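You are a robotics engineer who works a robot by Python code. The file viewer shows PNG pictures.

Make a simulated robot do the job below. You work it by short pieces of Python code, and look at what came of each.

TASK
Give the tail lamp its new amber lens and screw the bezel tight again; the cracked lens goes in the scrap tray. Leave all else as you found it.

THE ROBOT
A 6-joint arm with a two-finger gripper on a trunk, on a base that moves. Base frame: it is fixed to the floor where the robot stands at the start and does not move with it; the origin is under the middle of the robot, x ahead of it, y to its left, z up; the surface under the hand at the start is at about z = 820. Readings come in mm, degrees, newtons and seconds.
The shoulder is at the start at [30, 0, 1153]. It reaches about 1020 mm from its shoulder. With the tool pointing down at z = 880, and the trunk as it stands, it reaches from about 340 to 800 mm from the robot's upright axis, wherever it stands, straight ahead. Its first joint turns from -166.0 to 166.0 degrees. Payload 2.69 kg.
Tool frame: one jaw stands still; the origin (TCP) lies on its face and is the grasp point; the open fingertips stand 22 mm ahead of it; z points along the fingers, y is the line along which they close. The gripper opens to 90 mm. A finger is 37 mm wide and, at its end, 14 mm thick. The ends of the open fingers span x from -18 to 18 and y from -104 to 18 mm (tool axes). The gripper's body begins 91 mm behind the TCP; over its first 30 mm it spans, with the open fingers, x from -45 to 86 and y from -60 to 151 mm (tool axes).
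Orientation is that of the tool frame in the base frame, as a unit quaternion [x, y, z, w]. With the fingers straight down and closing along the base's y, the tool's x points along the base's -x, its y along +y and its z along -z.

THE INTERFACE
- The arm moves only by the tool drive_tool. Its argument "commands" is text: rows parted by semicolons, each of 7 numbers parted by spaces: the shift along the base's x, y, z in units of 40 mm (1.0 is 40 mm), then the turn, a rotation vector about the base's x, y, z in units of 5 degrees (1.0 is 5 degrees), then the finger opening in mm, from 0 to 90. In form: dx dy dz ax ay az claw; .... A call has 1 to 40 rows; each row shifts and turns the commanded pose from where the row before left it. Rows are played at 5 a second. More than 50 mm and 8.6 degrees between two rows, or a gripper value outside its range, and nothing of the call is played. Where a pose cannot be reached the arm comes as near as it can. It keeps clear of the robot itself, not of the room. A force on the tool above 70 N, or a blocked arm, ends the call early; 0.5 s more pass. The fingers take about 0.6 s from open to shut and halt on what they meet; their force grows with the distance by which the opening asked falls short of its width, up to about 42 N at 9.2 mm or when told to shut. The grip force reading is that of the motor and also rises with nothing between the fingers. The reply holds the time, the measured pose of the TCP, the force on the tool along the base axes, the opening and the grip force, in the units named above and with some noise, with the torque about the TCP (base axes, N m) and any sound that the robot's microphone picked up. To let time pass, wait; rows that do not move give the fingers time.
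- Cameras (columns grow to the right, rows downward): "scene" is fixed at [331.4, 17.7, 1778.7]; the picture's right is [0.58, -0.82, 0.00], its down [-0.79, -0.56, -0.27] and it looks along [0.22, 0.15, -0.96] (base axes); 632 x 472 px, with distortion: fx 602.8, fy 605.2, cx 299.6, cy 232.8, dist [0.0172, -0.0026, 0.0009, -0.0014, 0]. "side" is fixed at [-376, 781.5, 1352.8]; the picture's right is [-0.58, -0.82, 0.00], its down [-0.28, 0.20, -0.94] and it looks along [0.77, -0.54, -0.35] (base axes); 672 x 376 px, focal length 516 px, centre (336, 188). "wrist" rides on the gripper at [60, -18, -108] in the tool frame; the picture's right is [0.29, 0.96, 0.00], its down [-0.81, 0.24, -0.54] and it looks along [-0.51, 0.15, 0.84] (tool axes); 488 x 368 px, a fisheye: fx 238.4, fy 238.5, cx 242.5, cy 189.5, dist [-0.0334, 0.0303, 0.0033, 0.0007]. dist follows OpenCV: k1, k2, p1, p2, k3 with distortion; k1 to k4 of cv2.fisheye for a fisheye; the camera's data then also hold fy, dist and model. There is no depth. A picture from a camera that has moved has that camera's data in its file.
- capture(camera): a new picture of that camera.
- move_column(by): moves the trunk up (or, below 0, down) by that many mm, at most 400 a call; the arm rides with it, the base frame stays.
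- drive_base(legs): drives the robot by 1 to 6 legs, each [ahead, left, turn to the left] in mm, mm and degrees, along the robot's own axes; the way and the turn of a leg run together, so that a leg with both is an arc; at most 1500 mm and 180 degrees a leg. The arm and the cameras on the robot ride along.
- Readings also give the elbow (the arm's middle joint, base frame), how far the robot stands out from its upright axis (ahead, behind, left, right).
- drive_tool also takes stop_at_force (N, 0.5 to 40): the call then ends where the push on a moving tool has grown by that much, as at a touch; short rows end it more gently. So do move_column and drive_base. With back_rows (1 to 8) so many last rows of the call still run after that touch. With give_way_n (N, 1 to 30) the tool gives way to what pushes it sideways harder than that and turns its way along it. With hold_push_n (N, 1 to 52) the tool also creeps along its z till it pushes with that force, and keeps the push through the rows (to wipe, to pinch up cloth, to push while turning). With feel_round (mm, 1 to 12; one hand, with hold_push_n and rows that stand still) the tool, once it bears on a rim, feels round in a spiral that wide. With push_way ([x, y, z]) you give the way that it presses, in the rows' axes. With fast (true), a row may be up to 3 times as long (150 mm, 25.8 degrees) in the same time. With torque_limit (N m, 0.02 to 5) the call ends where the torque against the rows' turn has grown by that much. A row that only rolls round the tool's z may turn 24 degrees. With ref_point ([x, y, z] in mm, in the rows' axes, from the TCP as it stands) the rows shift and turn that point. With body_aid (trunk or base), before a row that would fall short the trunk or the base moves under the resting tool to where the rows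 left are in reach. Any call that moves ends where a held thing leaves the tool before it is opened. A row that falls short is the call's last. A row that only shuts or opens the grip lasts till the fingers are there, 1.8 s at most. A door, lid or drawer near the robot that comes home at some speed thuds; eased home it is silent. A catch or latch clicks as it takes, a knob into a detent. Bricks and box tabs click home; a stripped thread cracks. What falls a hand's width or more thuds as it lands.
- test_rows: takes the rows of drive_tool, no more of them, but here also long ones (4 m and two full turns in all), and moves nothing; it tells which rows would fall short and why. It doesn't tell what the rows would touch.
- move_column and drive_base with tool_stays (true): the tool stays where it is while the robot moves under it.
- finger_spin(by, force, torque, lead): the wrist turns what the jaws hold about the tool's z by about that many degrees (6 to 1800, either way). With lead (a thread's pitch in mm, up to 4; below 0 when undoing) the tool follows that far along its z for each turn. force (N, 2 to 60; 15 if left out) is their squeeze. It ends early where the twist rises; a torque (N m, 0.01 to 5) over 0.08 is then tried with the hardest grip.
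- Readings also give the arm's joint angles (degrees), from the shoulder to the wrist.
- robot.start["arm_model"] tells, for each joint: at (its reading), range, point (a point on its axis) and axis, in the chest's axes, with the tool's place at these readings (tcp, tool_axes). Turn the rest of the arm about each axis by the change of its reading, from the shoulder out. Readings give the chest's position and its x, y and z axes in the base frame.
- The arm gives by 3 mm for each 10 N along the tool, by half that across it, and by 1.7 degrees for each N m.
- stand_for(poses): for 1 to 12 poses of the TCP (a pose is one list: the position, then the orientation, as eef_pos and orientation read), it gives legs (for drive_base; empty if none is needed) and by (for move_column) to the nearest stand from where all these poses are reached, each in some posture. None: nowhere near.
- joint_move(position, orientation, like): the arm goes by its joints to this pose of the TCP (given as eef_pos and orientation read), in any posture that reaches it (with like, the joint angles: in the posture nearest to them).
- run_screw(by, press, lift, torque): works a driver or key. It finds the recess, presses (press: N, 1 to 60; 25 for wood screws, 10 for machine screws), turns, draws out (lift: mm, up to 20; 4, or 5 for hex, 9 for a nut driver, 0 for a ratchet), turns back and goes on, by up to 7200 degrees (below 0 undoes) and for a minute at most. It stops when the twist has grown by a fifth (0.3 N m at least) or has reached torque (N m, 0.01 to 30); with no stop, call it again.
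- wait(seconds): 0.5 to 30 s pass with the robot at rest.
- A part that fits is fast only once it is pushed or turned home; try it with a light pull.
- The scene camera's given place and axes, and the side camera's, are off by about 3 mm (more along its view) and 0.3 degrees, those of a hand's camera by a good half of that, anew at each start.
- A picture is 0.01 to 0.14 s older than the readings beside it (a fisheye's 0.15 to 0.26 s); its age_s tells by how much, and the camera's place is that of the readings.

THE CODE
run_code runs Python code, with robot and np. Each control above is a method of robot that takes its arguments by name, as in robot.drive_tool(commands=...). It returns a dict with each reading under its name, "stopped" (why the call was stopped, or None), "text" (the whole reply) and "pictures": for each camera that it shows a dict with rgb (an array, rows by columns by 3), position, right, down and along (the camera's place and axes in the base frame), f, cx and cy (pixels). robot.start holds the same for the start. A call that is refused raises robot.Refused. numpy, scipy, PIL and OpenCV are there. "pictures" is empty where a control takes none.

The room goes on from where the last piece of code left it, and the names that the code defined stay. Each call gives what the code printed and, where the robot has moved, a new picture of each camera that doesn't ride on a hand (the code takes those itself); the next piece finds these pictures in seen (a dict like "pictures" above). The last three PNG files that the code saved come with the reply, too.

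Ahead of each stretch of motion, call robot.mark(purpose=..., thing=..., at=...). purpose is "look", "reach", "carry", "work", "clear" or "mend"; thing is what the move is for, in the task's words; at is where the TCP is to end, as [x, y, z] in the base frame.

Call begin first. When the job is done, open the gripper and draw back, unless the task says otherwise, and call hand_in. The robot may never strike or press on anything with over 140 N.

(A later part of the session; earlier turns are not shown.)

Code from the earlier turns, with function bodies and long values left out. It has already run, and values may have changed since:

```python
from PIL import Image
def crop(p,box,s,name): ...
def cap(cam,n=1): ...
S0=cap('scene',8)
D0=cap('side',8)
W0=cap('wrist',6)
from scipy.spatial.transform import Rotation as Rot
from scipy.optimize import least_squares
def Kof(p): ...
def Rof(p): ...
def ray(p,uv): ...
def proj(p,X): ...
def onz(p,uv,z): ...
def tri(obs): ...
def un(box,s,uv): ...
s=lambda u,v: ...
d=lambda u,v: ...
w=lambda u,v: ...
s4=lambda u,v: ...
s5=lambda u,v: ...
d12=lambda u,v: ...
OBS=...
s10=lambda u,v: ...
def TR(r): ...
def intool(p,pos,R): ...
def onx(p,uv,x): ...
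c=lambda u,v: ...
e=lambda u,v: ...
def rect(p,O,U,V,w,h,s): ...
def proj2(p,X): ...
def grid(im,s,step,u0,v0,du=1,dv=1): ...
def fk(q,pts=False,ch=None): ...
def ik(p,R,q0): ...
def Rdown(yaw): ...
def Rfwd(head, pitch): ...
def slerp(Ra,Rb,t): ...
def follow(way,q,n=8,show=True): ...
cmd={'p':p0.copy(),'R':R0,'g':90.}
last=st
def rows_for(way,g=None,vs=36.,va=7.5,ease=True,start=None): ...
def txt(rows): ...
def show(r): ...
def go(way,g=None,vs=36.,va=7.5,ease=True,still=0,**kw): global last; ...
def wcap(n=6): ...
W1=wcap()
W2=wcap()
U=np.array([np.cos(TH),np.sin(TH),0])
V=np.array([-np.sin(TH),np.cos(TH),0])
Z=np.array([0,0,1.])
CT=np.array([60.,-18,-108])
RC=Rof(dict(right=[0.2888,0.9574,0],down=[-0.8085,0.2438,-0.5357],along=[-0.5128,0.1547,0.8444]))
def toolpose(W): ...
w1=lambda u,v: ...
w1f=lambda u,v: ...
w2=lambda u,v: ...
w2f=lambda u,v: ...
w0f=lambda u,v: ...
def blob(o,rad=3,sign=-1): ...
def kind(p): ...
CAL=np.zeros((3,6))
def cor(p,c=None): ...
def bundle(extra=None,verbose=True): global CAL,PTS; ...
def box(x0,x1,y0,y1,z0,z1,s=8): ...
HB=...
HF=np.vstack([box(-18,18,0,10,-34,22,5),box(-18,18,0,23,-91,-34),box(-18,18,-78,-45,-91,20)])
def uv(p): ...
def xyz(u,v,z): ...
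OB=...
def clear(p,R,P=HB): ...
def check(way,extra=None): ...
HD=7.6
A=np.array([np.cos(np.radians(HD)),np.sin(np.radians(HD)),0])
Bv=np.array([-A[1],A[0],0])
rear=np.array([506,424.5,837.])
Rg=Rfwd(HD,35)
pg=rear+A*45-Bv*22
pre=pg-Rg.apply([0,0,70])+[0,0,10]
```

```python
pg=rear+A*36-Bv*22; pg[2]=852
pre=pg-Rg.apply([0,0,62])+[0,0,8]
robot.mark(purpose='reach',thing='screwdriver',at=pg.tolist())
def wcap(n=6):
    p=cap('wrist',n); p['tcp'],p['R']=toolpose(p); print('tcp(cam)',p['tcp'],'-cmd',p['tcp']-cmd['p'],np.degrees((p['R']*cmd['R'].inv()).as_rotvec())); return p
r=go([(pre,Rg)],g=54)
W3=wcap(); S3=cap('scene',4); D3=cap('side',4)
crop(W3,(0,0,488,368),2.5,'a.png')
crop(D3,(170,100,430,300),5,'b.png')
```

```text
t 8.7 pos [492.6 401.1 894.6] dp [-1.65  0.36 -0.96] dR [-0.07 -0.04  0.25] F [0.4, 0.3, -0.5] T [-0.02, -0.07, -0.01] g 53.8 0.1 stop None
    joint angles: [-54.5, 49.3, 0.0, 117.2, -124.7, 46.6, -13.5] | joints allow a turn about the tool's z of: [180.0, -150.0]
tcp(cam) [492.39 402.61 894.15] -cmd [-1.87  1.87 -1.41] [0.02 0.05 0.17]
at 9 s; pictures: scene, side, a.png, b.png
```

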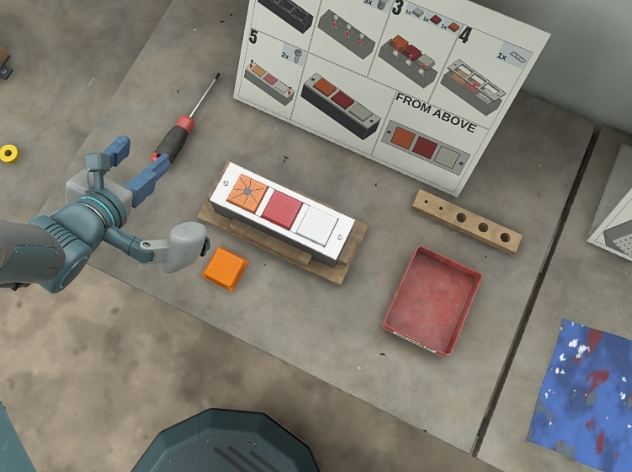

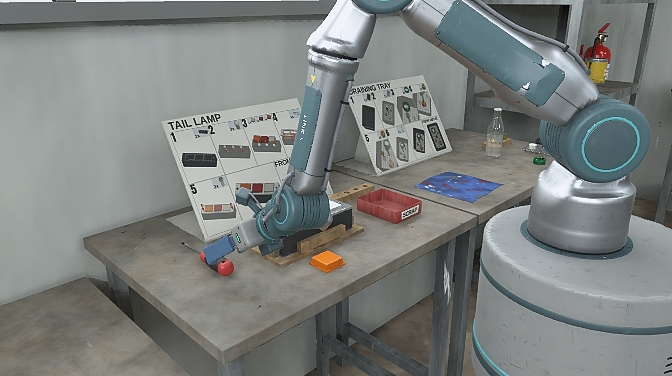

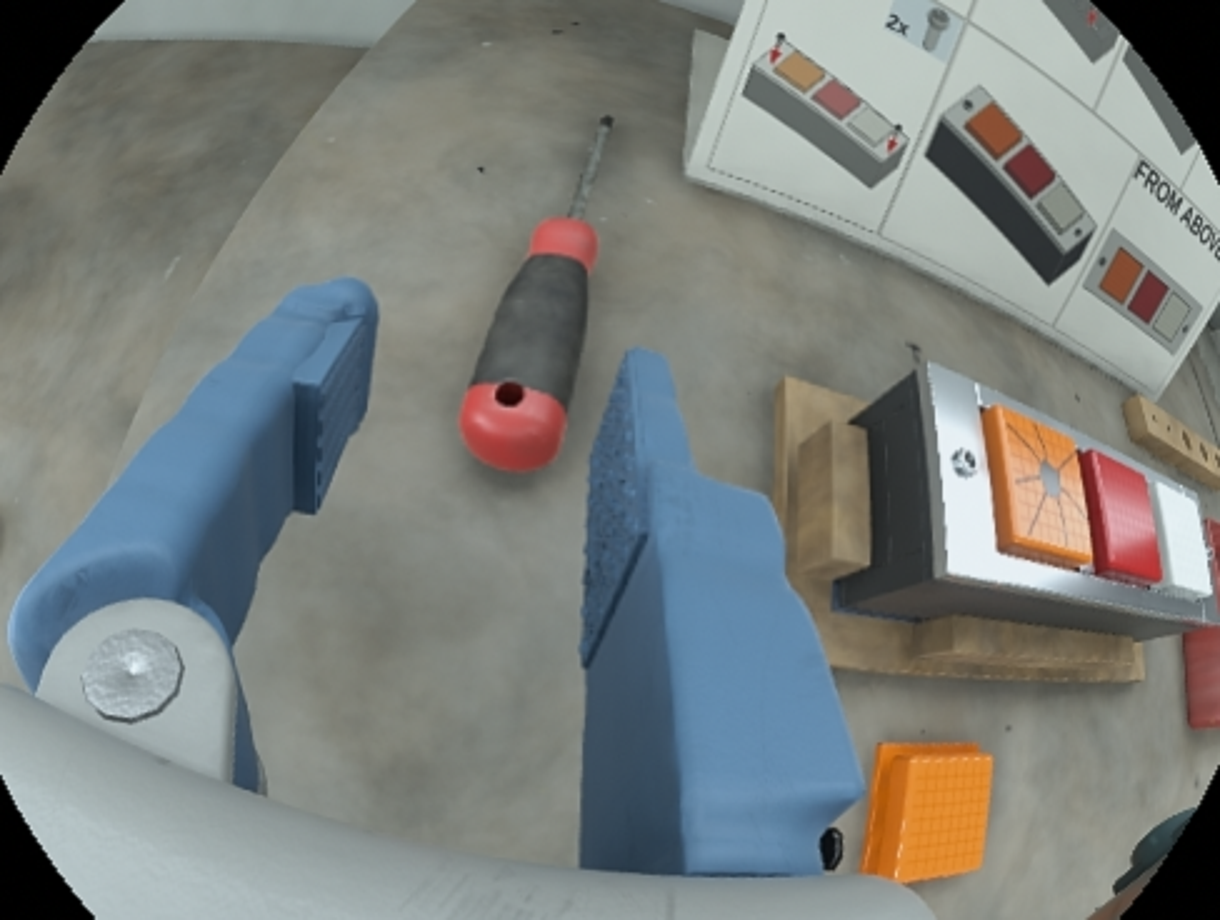

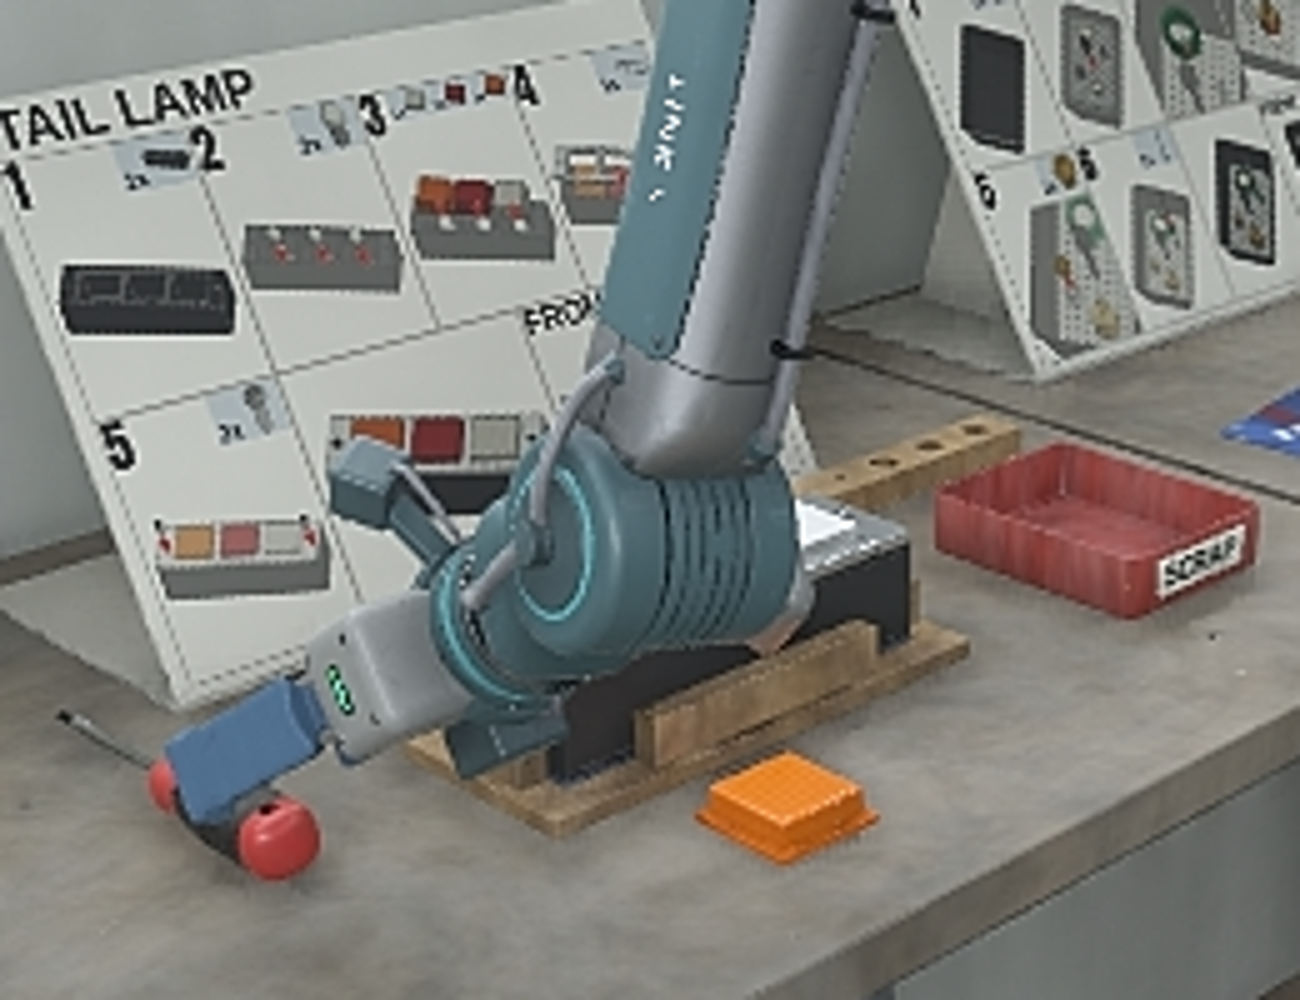

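```python
crop(W3,(300,125,488,368),5.5,'a.png')
crop(W3,(170,0,400,200),5.5,'b.png')
crop(S3,(60,105,230,290),6.5,'c.png')
```

```text
at 9 s; pictures: a.png, b.png, c.png
```

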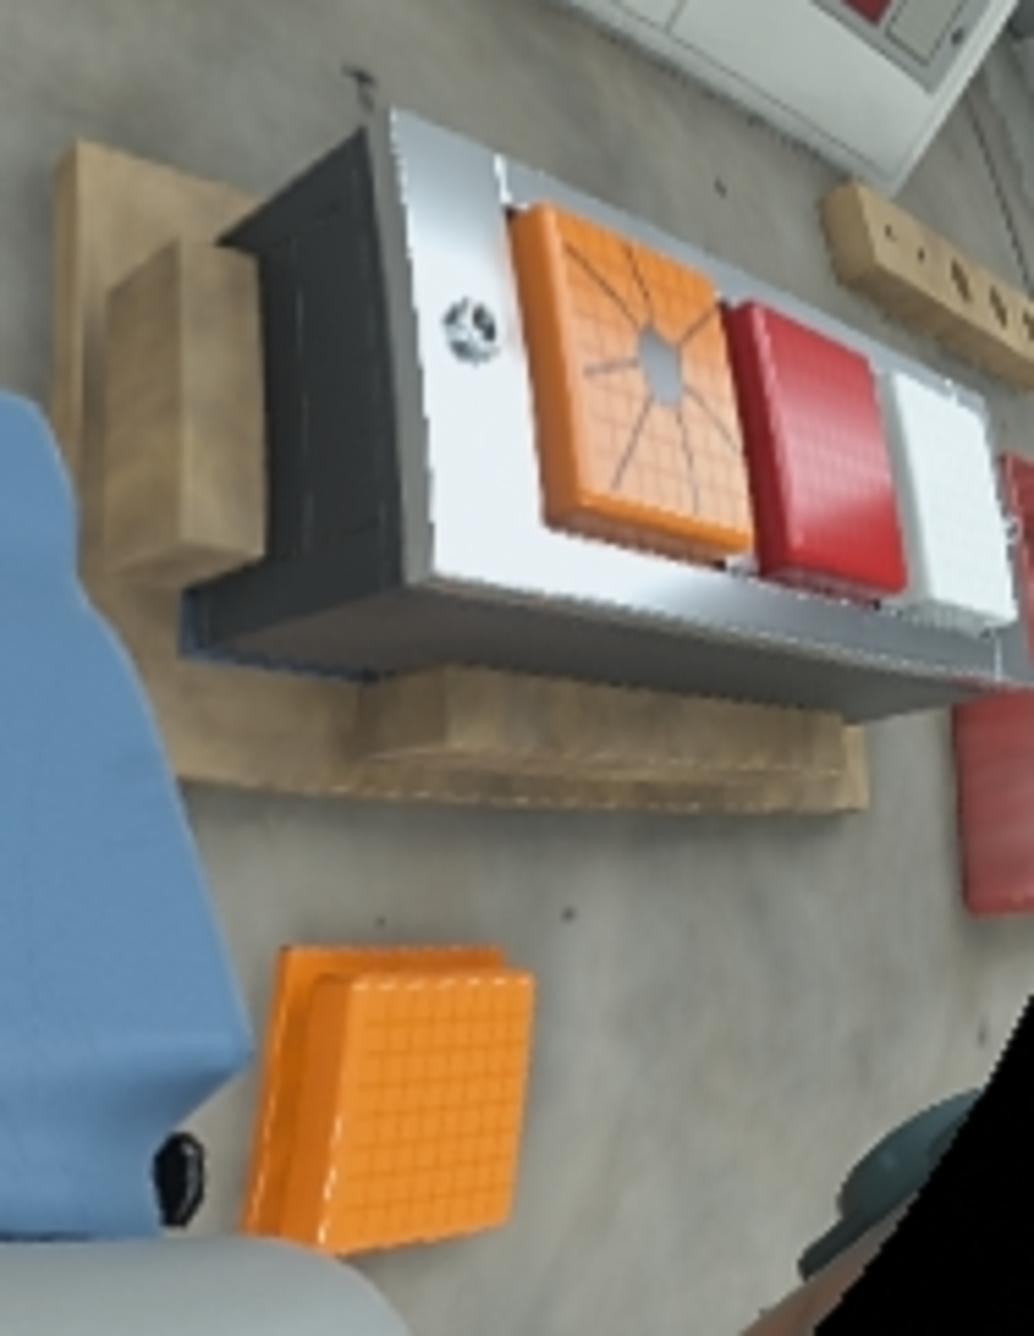

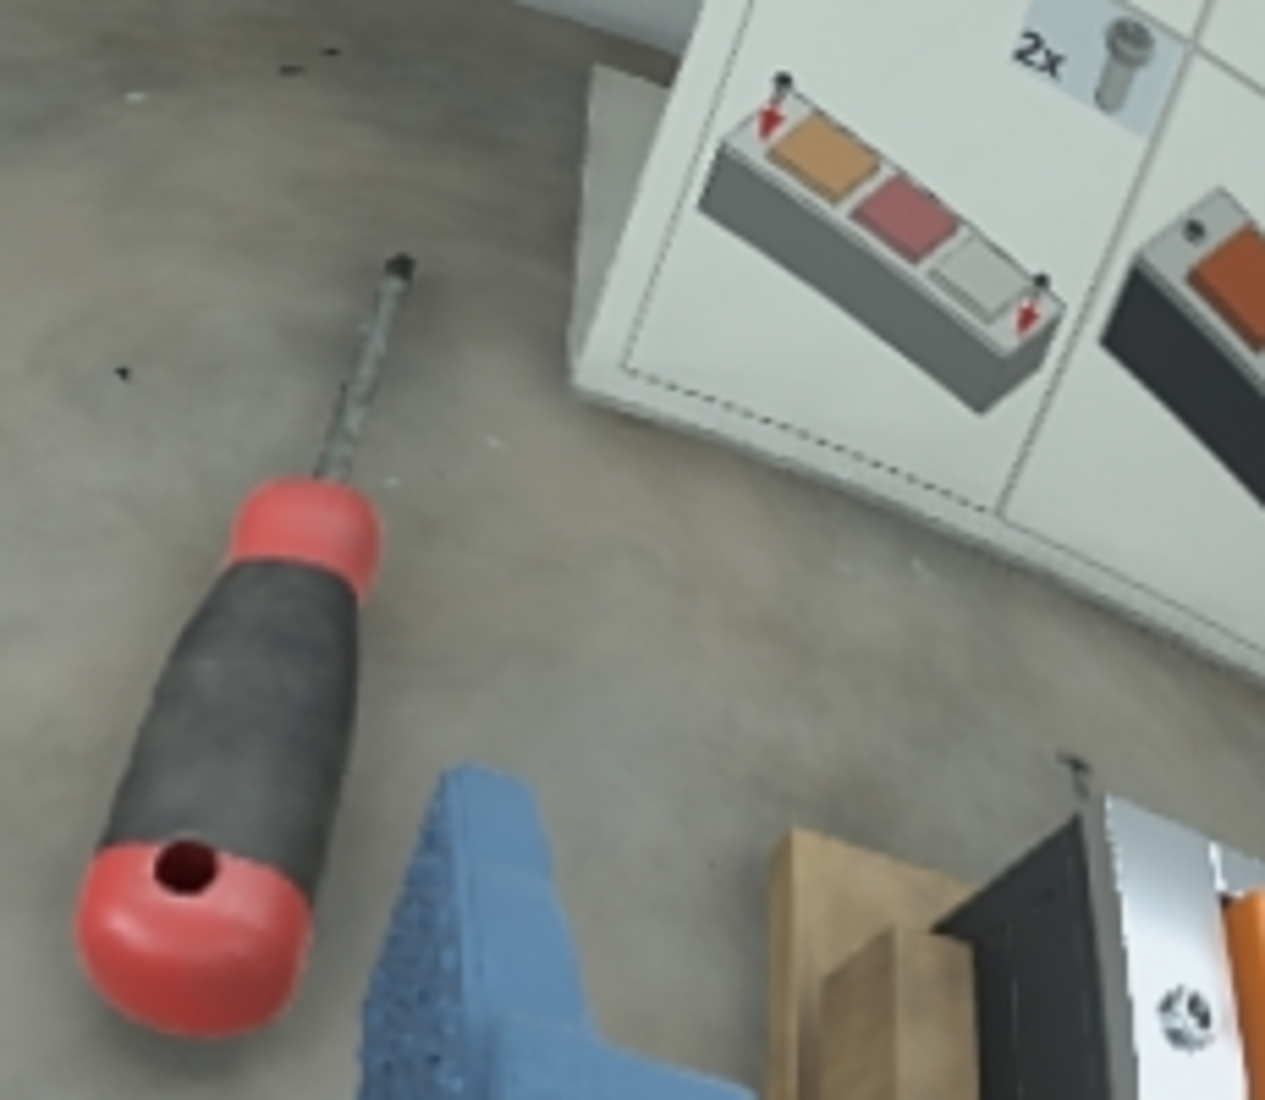

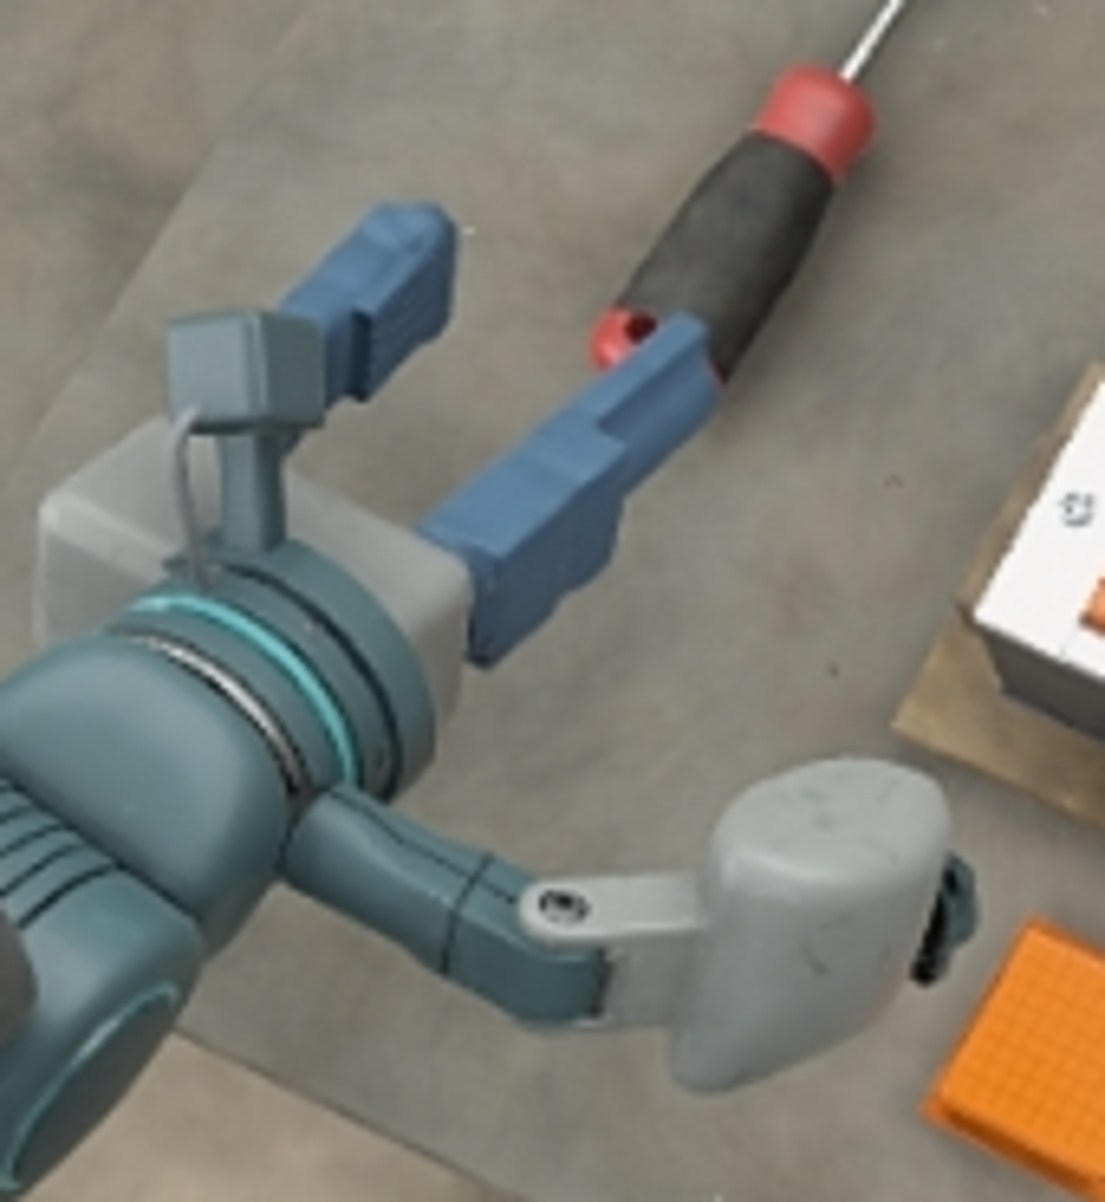

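```python
w3=lambda u,v:(W3,un((300,125),5.5,(u,v))); w3b=lambda u,v:(W3,un((170,0),5.5,(u,v))); w3f=lambda u,v:(W3,un((0,0),2.5,(u,v)))
for k,o in {'bez FL':w3(389,106),'bez NL':w3(432,574),'scrL':w3(474,328),'crack':w3(660,367),'dot':blob(w3(569,914)),'dot2':blob(w3(720,187)),'dot3':blob(w3(360,80),4),'dot4':blob(w3b(123,373)),'hole':w3b(186,868),'h1':w3(890,233),'h2':w3(922,253),'h3':w3(961,278),'pscr':w3(957,37),'pscr2':w3f(1078,232),'poster L':w3b(572,385)}.items(): OBS[k].append(o)
OBS['pscr3']=[(S0,un((225,0),4,(351,318))),w3b(1196,230)]
OBS['nl FL']=[w2(855,746),w3(284,946)]
def bundle(verbose=True,sp=.8,sr=.08):
    global CAL,PTS,PV
    names=list(OBS); X0=np.array([tri([(cor(p),uv_) for p,uv_ in OBS[n]])[0] for n in names])
    cams={}
    for i,n in enumerate(names):
        for p,uv_ in OBS[n]: cams.setdefault(id(p),(p,[],[],[])); cams[id(p)][1].append(i); cams[id(p)][2].append(uv_); cams[id(p)][3].append(.25 if n.startswith('dot') and n!='dot3' else .4)
    di=[i for i,n in enumerate(names) if n.startswith('dot')]
    wv=[k for k in cams if kind(cams[k][0])==2]; m=19+6*len(wv)
    def f(x):
        c=x[:18].reshape(3,6); pv=x[19:m].reshape(-1,6); X=x[m:].reshape(-1,3)
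        o=[(c/np.array([[3,3,5,.3,.3,.3]]*2+[[1.7,1.7,2,.2,.2,.2]])).ravel(),(X[di,2]-x[18])/.1,(pv/[sp,sp,sp,sr,sr,sr]).ravel()]
        for k,(p,ii,uv_,sg) in cams.items():
            cc=c+pv[wv.index(k)] if k in wv else c
            o.append(((proj2(cor(p,cc),X[ii])-np.array(uv_))/np.array(sg)[:,None]).ravel())
        return np.concatenate(o)
    sol=least_squares(f,np.r_[CAL.ravel(),820,np.zeros(6*len(wv)),X0.ravel()],loss='soft_l1',f_scale=3)
    CAL=sol.x[:18].reshape(3,6); PTS=dict(zip(names,sol.x[m:].reshape(-1,3))); PV=dict(zip(wv,sol.x[19:m].reshape(-1,6)))
    sd=np.sqrt(np.diag(np.linalg.inv(sol.jac.T@sol.jac)))
    print(CAL,'\nsd',sd[12:19],'table',sol.x[18],'rms',np.sqrt(np.mean(sol.fun**2))); print(sol.x[19:m].reshape(-1,6))
    if verbose:
        for n in names: print(n,PTS[n],[round(float(np.linalg.norm(proj(cor(p,CAL+PV.get(id(p),0)),PTS[n])[0]-uv_)),1) for p,uv_ in OBS[n]])
CAL[:]=0
bundle()
```

```text
[[ 0.71  1.44  1.85  0.13  0.26 -0.18]
 [-1.17  0.87 -3.19  0.11  0.16  0.37]
 [ 1.26  0.55  1.75 -0.19 -0.04 -0.09]] 
sd [0.89 0.72 1.12 0.07 0.07 0.09 1.58] table 821.1791136565963 rms 0.5813789166245524
[[-0.53 -0.02  0.39  0.04 -0.09 -0.03]
 [ 0.39 -0.02 -0.11  0.03  0.04 -0.06]
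 [ 0.1  -0.23 -0.61 -0.09 -0.02  0.11]
 [ 0.31  0.4   0.61 -0.02  0.06 -0.02]]
bez NL [499.19 302.17 888.36] [0.5, 0.9, 0.3, 0.2, 0.2]
bez FL [567.39 313.62 888.92] [0.5, 0.8, 0.0, 0.2]
bez FR [603.51 100.41 889.55] [0.4, 0.8, 0.5]
bez NR [534.71  88.93 886.97] [0.4, 0.5, 0.7, 0.5]
scrL [535.54 298.04 890.51] [0.2, 0.2, 0.3, 0.1, 0.1]
scrR [567.62 103.82 890.62] [0.5, 0.3, 0.2, 0.2]
crack [542.71 260.7  896.54] [0.4, 0.3, 0.1, 0.3, 0.3]
nl NL [401.83 255.55 823.69] [0.1, 0.2]
nl NR [410.66 199.36 822.96] [0.1, 0.2, 0.1, 0.1]
nl FR [466.05 207.69 823.12] [0.2, 0.4, 0.2, 0.1]
nl top FR [460.95 212.5  837.59] [0.3, 0.2, 0.2]
nl top FL [453.98 258.56 837.13] [0.2, 0.2, 0.2]
nl top NL [407.44 251.11 836.81] [0.3, 0.3, 0.4]
nl top NR [414.09 205.3  837.81] [0.2, 0.7, 0.4]
tip [707.11 451.52 827.13] [0.3, 0.3, 0.2, 0.3, 0.4]
hole [518.35 429.37 852.46] [0.3, 0.2, 0.3, 0.1, 0.2]
collar [608.73 438.54 833.84] [0.2, 0.3]
dot [476.09 183.89 821.15] [0.1, 0.2, 0.1, 0.0, 0.2]
dot2 [695.61 112.58 821.19] [0.1, 0.1, 0.1]
dot3 [646.05 263.97 821.18] [0.2, 0.9, 0.2, 0.1]
h3 [722.64 -33.74 839.46] [0.3, 0.2, 0.2, 0.6]
h4 [728.61 -71.36 839.83] [0.1, 0.2, 0.2]
h5 [ 735.25 -109.17  838.95] [0.1, 0.2, 0.1]
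board NR [519.32  64.81 827.65] [0.6, 0.6, 0.9, 0.7]
board NL [476.05 320.74 829.74] [0.4, 0.1, 0.3, 0.2, 0.2]
poster L [683.4  403.45 825.76] [0.2, 0.5, 0.3, 0.6, 0.3, 0.1]
dot4 [638.9  491.49 821.19] [0.1, 0.0, 0.1, 0.1]
dot5 [373.3  424.   821.17] [0.2, 0.2, 0.0]
dot6 [468.42 -49.6  821.19] [0.2, 0.2]
dot7 [529.6  363.31 821.18] [0.2, 0.1]
dot8 [479.79 344.22 821.18] [0.2, 0.2]
h1 [712.49  27.47 839.58] [0.2, 0.0, 0.2]
h2 [716.54   2.   839.72] [0.3, 0.1, 0.4]
board FR [628.18  83.42 825.82] [0.1, 0.2, 0.5]
ring [385.94 711.12 731.96] [0.1, 0.1]
poster R [754.05 -11.04 827.74] [0.2, 0.2]
pscr [781.44  15.52 881.98] [0.2, 0.1, 0.1]
pscr2 [757.72 171.87 887.01] [0.1, 0.2, 0.2]
pscr3 [751.69 284.65 911.38] [0.0, 0.0]
nl FL [457.97 263.45 823.04] [0.1, 0.1]
at 9 s; pictures: none, as the robot has not moved
```

```python
O=np.array([506,424.5,836.5])
At=A+np.array([0,0,-.045]); At/=np.linalg.norm(At)
ims=[grid(rect(cor(p),O-At*20+Bv*30,At,-Bv,240,60,5.5),5.5,10,-20,30,1,-1) for p in (W3,S0)]
ims.append(grid(rect(cor(D0),O-A*20+Z*30,A,-Z,240,60,5.5),5.5,10,-20,866.5,1,-1))
Image.fromarray(np.vstack(ims)).save('a.png')
WT=intool(cor(W3),W3['tcp'],W3['R']); print(WT['position'])
im=rect(WT,[18,-130,40],[0,1,0],[0,0,-1],180,140,6)
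Image.fromarray(grid(im,6,10,-130,40,1,-1)).save('b.png')
ST=intool(cor(S3),W3['tcp'],W3['R'])
q=lambda u,v:un((60,105),6.5,(u,v))
print('fix tip in',tri([(ST,q(680,312)),(WT,w3b(455,765)[1])]))
print('fix tip out',tri([(ST,q(708,328)),(WT,w3b(528,778)[1])]))
print('step in',tri([(ST,q(593,425)),(WT,w3b(600,1038)[1])]))
print('step out',tri([(ST,q(628,448)),(WT,c(1108,392))]))
print('mov pad rear top',tri([(ST,q(372,315)),(WT,w3f(318,382)[1])]))
print('mov pad rear bot',tri([(ST,q(365,402)),(WT,w3f(316,513)[1])]))
```

```text
[  59.02  -16.39 -106.81]
fix tip in (array([16.31,  1.85, 19.56]), [[0.1, 0.4], [-0.4, -1.1]])
fix tip out (array([16.81,  9.75, 19.1 ]), [[0.0, 0.0], [-0.0, -0.0]])
step in (array([ 17.29,  10.38, -31.26]), [[0.0, -0.0], [0.0, 0.0]])
step out (array([ 18.23,  21.55, -34.27]), [[-0.0, 0.2], [-0.0, -0.7]])
mov pad rear top (array([ 15.86, -49.47, -30.65]), [[0.2, 0.2], [-0.8, -0.7]])
mov pad rear bot (array([ -5.97, -47.  , -34.78]), [[-0.0, 0.1], [0.0, -0.3]])
at 9 s; pictures: a.png, b.png
```

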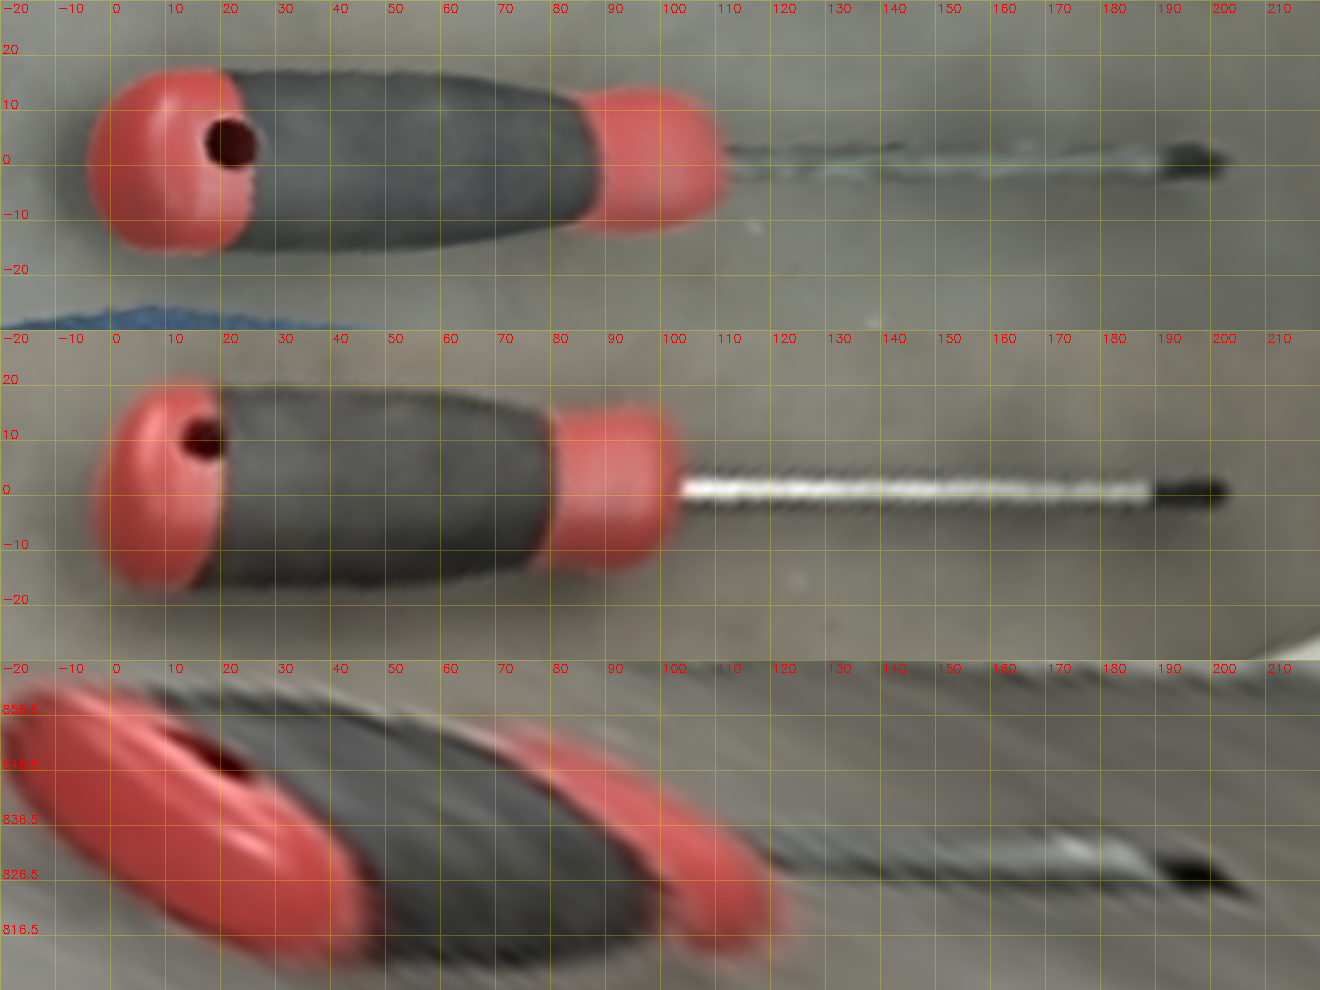

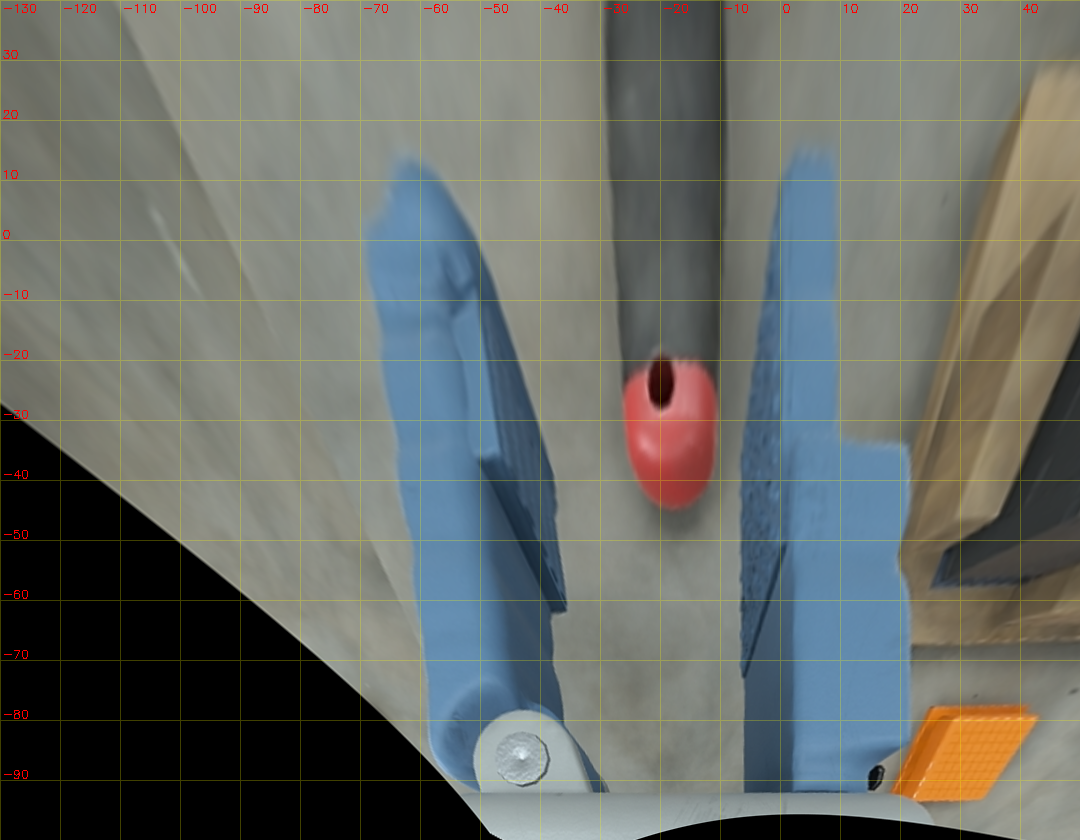

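```python
cmd['p']=cmd['p']+np.array([-1.7,1.3,-1.2])
DRV0=dict(rear=np.array([506,425.2,837.3]),tip=PTS['tip'].copy())
pg=rear+A*38-Bv*18; pg[2]=852
check([(pg,Rg)])
r=go([(pg-Bv*2-Rg.apply([0,0,10]),Rg),(pg,Rg)],vs=18)
r=go([(pg,Rg)],g=24,still=1)
W4=wcap(3)
crop(W4,(0,0,488,368),2.5,'a.png')
```

```text
body {'table': 44, 'lamp': 12, 'fix': 21, 'newlens': 26, 'tray': 252, 'block': 273}
fingers {'table': 3, 'lamp': 75, 'fix': 56, 'newlens': 120, 'tray': 396, 'block': 376}
[546. 412. 852.] [ -50.   58.    0.  107. -128.   44.  -15.] min|q6| 44.0 q7 -15.0 -14.0
t 10.2 pos [546.7 411.6 852.7] dp [ 0.65 -0.08  0.7 ] dR [-0.12 -0.04  0.09] F [0.9, -0.1, 0.5] T [-0.02, 0.03, -0.02] g 53.8 0.1 stop None
    joint angles: [-50.1, 56.9, 0.0, 107.6, -127.8, 44.6, -14.9] | joints allow a turn about the tool's z of: [180.0, -150.0]
t 11.1 pos [546.8 412.1 853.1] dp [0.75 0.42 1.1 ] dR [-0.18  0.06  0.2 ] F [-0.5, -0.4, 0.2] T [0.0, 0.0, 0.02] g 32.3 34.7 stop None
    mean force: [0.07, 0.1, 0.02] | joint angles: [-50.1, 56.8, 0.0, 107.5, -127.7, 44.4, -15.2] | joints allow a turn about the tool's z of: [180.0, -150.0]
tcp(cam) [545.65 411.13 854.22] -cmd [-0.4  -0.55  2.22] [-0.16  0.02  0.15]
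at 11 s; pictures: scene, side, a.png
```

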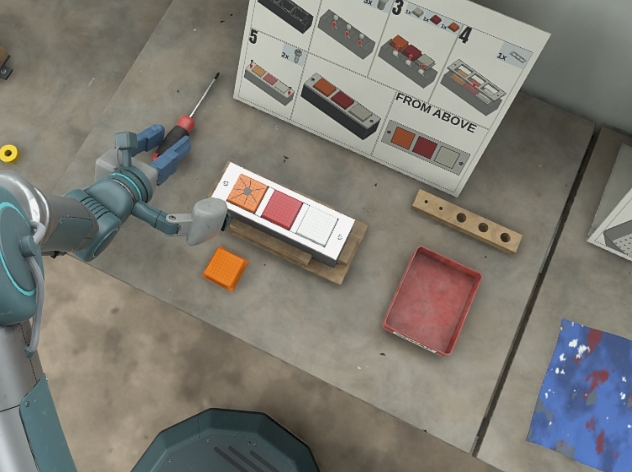

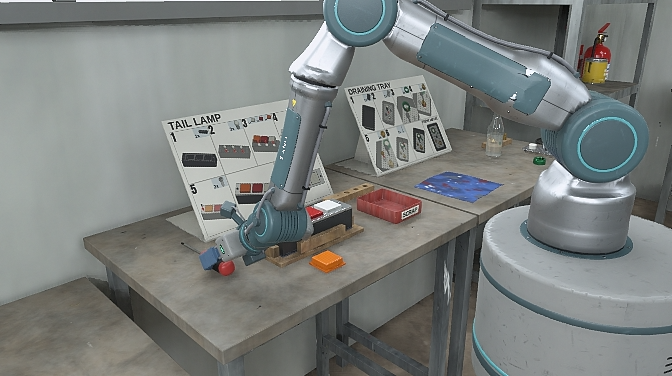

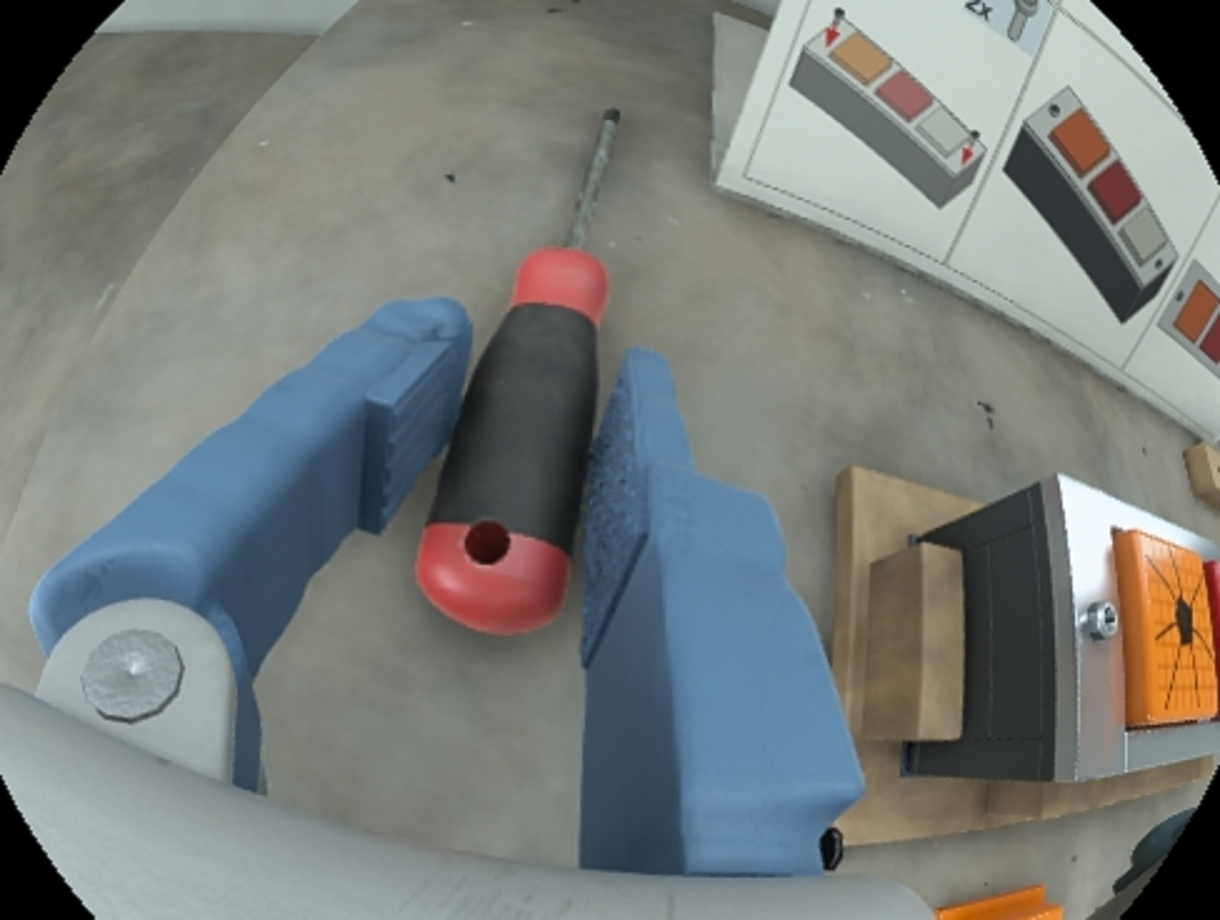

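```python
Rg2=Rfwd(9,35); A2=np.array([np.cos(np.radians(9)),np.sin(np.radians(9)),0]); B2=np.array([-A2[1],A2[0],0])
pe=pg-U*158
print(uv(pg),uv(pe))
for u_ in [(33,228),(250,342),(470,452)]: print(uv(onz(cor(S0),u_,821)))
way=[(pg+Z*12-U*6,Rg),(pe+Z*12+U*10,Rg2),(pe+Z*3,Rg2)]
check(way)
robot.mark(purpose='carry',thing='screwdriver',at=pe.tolist())
r=go(way,vs=20)
r=go([(pe-Z*0.5,Rg2)],vs=3,still=2)
W5=wcap(3)
crop(W5,(0,0,488,368),2.5,'a.png')
crop(W4,(400,180,488,320),9,'b.png')
```

```text
[607.6 313.8 852. ] [449.6 313.8 852. ]
[390.74 469.12 821.  ]
[380.07  65.52 821.  ]
[ 378.88 -303.52  821.  ]
body {'table': 44, 'lamp': 12, 'fix': 21, 'newlens': 26, 'tray': 252, 'block': 273}
fingers {'table': 3, 'lamp': 75, 'fix': 56, 'newlens': 108, 'tray': 396, 'block': 376}
[540. 411. 864.] [ -50.   56.    0.  108. -127.   44.  -16.] min|q6| 44.0 q7 -16.0 -15.0
[400. 387. 864.] [ -63.   52.    0.  126. -124.   54.   -2.] min|q6| 45.0 q7 -14.0 -2.0
[390. 385. 855.] [ -64.   53.    0.  126. -124.   55.   -1.] min|q6| 54.0 q7 -2.0 -1.0
t 13.5 pos [390.6 384.4 855.3] dp [ 0.29 -0.66  0.3 ] dR [-0.27  0.25  0.18] F [0.0, -1.1, -1.1] T [-0.05, 0.03, 0.0] g 31.8 34.4 stop None
    joint angles: [-64.7, 52.5, 0.0, 126.8, -124.1, 54.5, -0.7] | joints allow a turn about the tool's z of: [170.0, -170.0]
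t 14.4 pos [390.9 386.5 852.3] dp [0.59 1.44 0.8 ] dR [0.04 0.18 0.34] F [0.3, 1.4, 2.3] T [0.1, -0.1, 0.07] g 32.5 34.7 stop None
    mean force: [0.35, 1.77, 1.73] | joint angles: [-64.6, 53.0, 0.0, 126.8, -124.7, 55.0, 0.0] | joints allow a turn about the tool's z of: [170.0, -170.0]
tcp(cam) [390.35 384.73 854.07] -cmd [ 0.04 -0.34  2.57] [ 0.2  -0.    0.26]
at 14 s; pictures: scene, side, a.png, b.png
```

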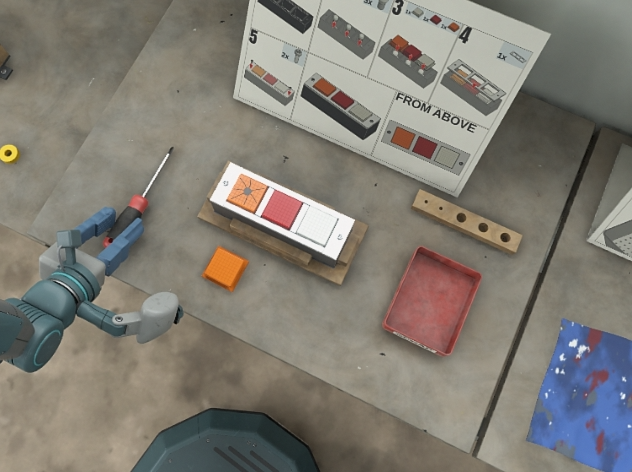

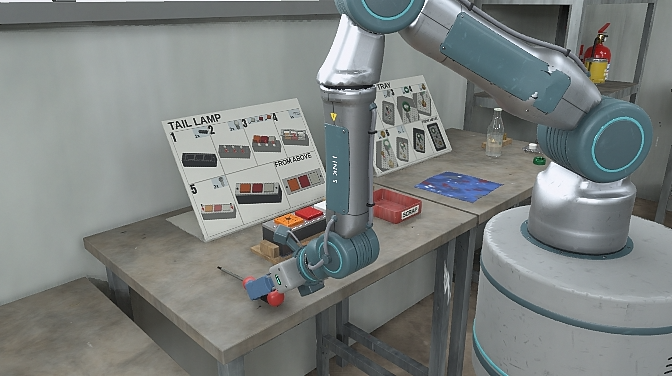

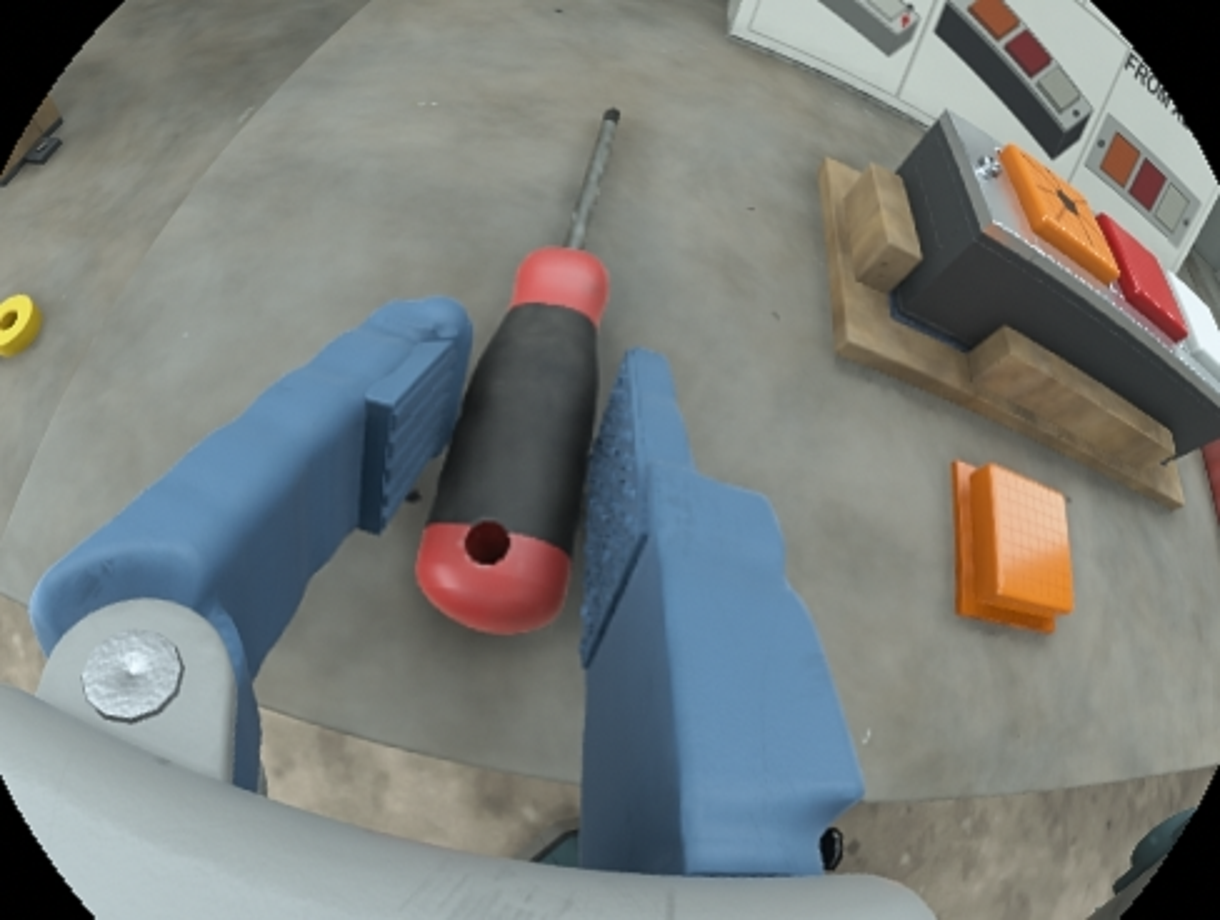

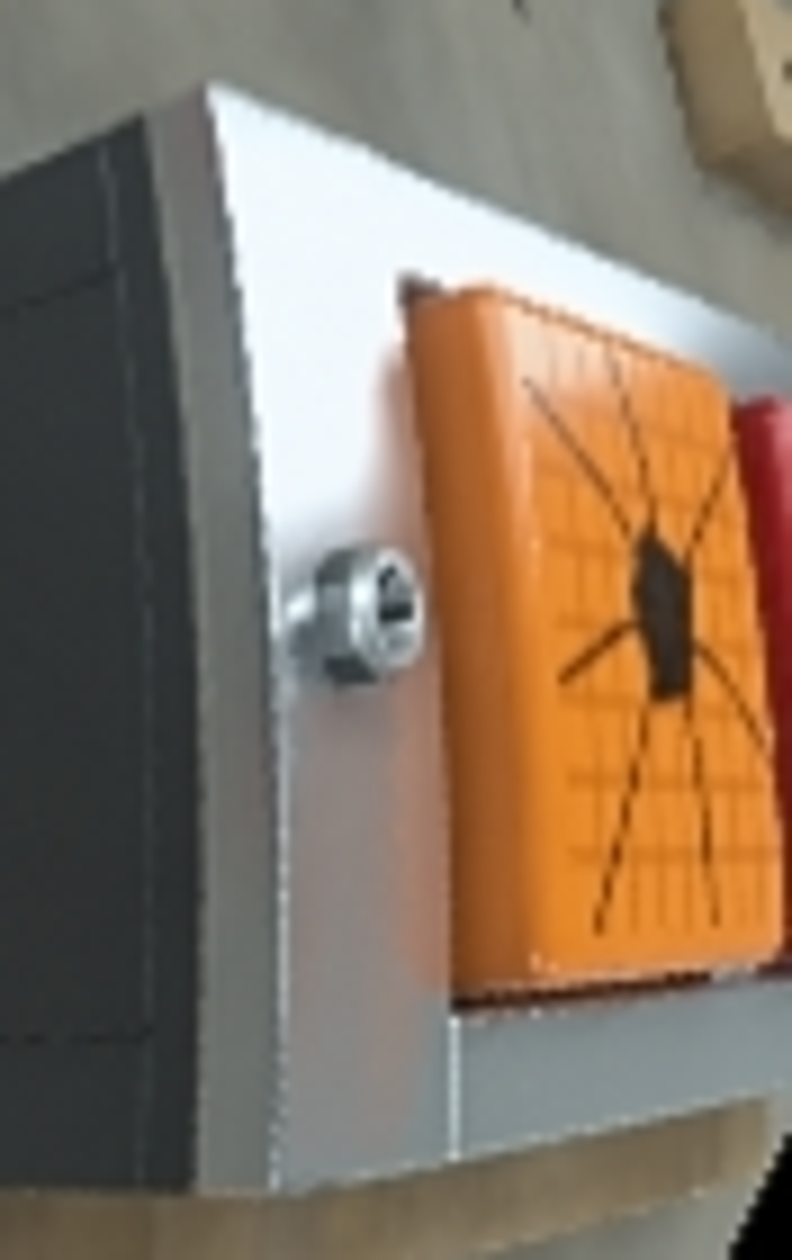

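```python
for u_ in [(262,706),(578,780),(1000,795),(1190,768)]: print(uv(onz(cor(W5),un((0,0),2.5,u_),821)))
OB['table']=(387,960,-900,480,780,821)
Rh=Rfwd(9,2.6); ph=pe.copy(); ph[2]=839.5
way=[(pe-B2*2.5+Z*1,Rg2),(np.r_[pe[:2],849]-B2*2.5,Rfwd(9,18)),(ph+Z*4-B2*2.5,Rh)]
check(way)
print(robot.test_rows(commands=txt(rows_for(way)[0]))['text'])
robot.mark(purpose='reach',thing='screwdriver',at=ph.tolist())
r=go([(cmd['p'],cmd['R'])],g=42)
r=go(way,va=5)
W6=wcap(3)
crop(W6,(0,0,488,368),2.5,'a.png')
```

```text
[379.24 377.19 821.  ]
[379.73 299.74 821.  ]
[377.84 153.13 821.  ]
[377.64 -17.11 821.  ]
body {'table': 29, 'lamp': 146, 'fix': 148, 'newlens': 78, 'tray': 272, 'block': 371}
fingers {'table': 3, 'lamp': 106, 'fix': 78, 'newlens': 104, 'tray': 397, 'block': 426}
[391. 383. 853.] [ -64.   53.    0.  126. -125.   55.   -0.] min|q6| 55.0 q7 -0.0 -0.0
[391. 383. 849.] [ -68.   64.    0.  124. -123.   76.    6.] min|q6| 58.0 q7 1.0 6.0
[391. 383. 844.] [ -70.   74.    0.  117. -119.   93.   10.] min|q6| 78.0 q7 7.0 10.0
every row is in reach
t 15.2 pos [390.9 386.8 851.8] dp [0.59 1.74 0.3 ] dR [-0.01  0.17 -0.07] F [0.6, -0.6, 0.3] T [-0.01, -0.02, -0.05] g 42.2 0.1 stop None
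    mean force: [0.13, 0.63, 0.88] | joint angles: [-64.8, 53.1, 0.0, 126.5, -123.8, 54.8, -0.3] | joints allow a turn about the tool's z of: [170.0, -170.0]
t 17.1 pos [390.  380.5 844.4] dp [-0.7  -2.09  0.9 ] dR [-0.3   0.22  0.1 ] F [-0.9, 0.3, -0.2] T [-0.02, 0.0, -0.01] g 42.2 0.1 stop None
    joint angles: [-70.0, 73.2, 0.0, 118.3, -119.0, 92.9, 9.9] | joints allow a turn about the tool's z of: [160.0, -180.0]
tcp(cam) [390.36 381.18 844.6 ] -cmd [-0.34 -1.41  1.1 ] [-0.3   0.2   0.08]
at 17 s; pictures: scene, side, a.png
```

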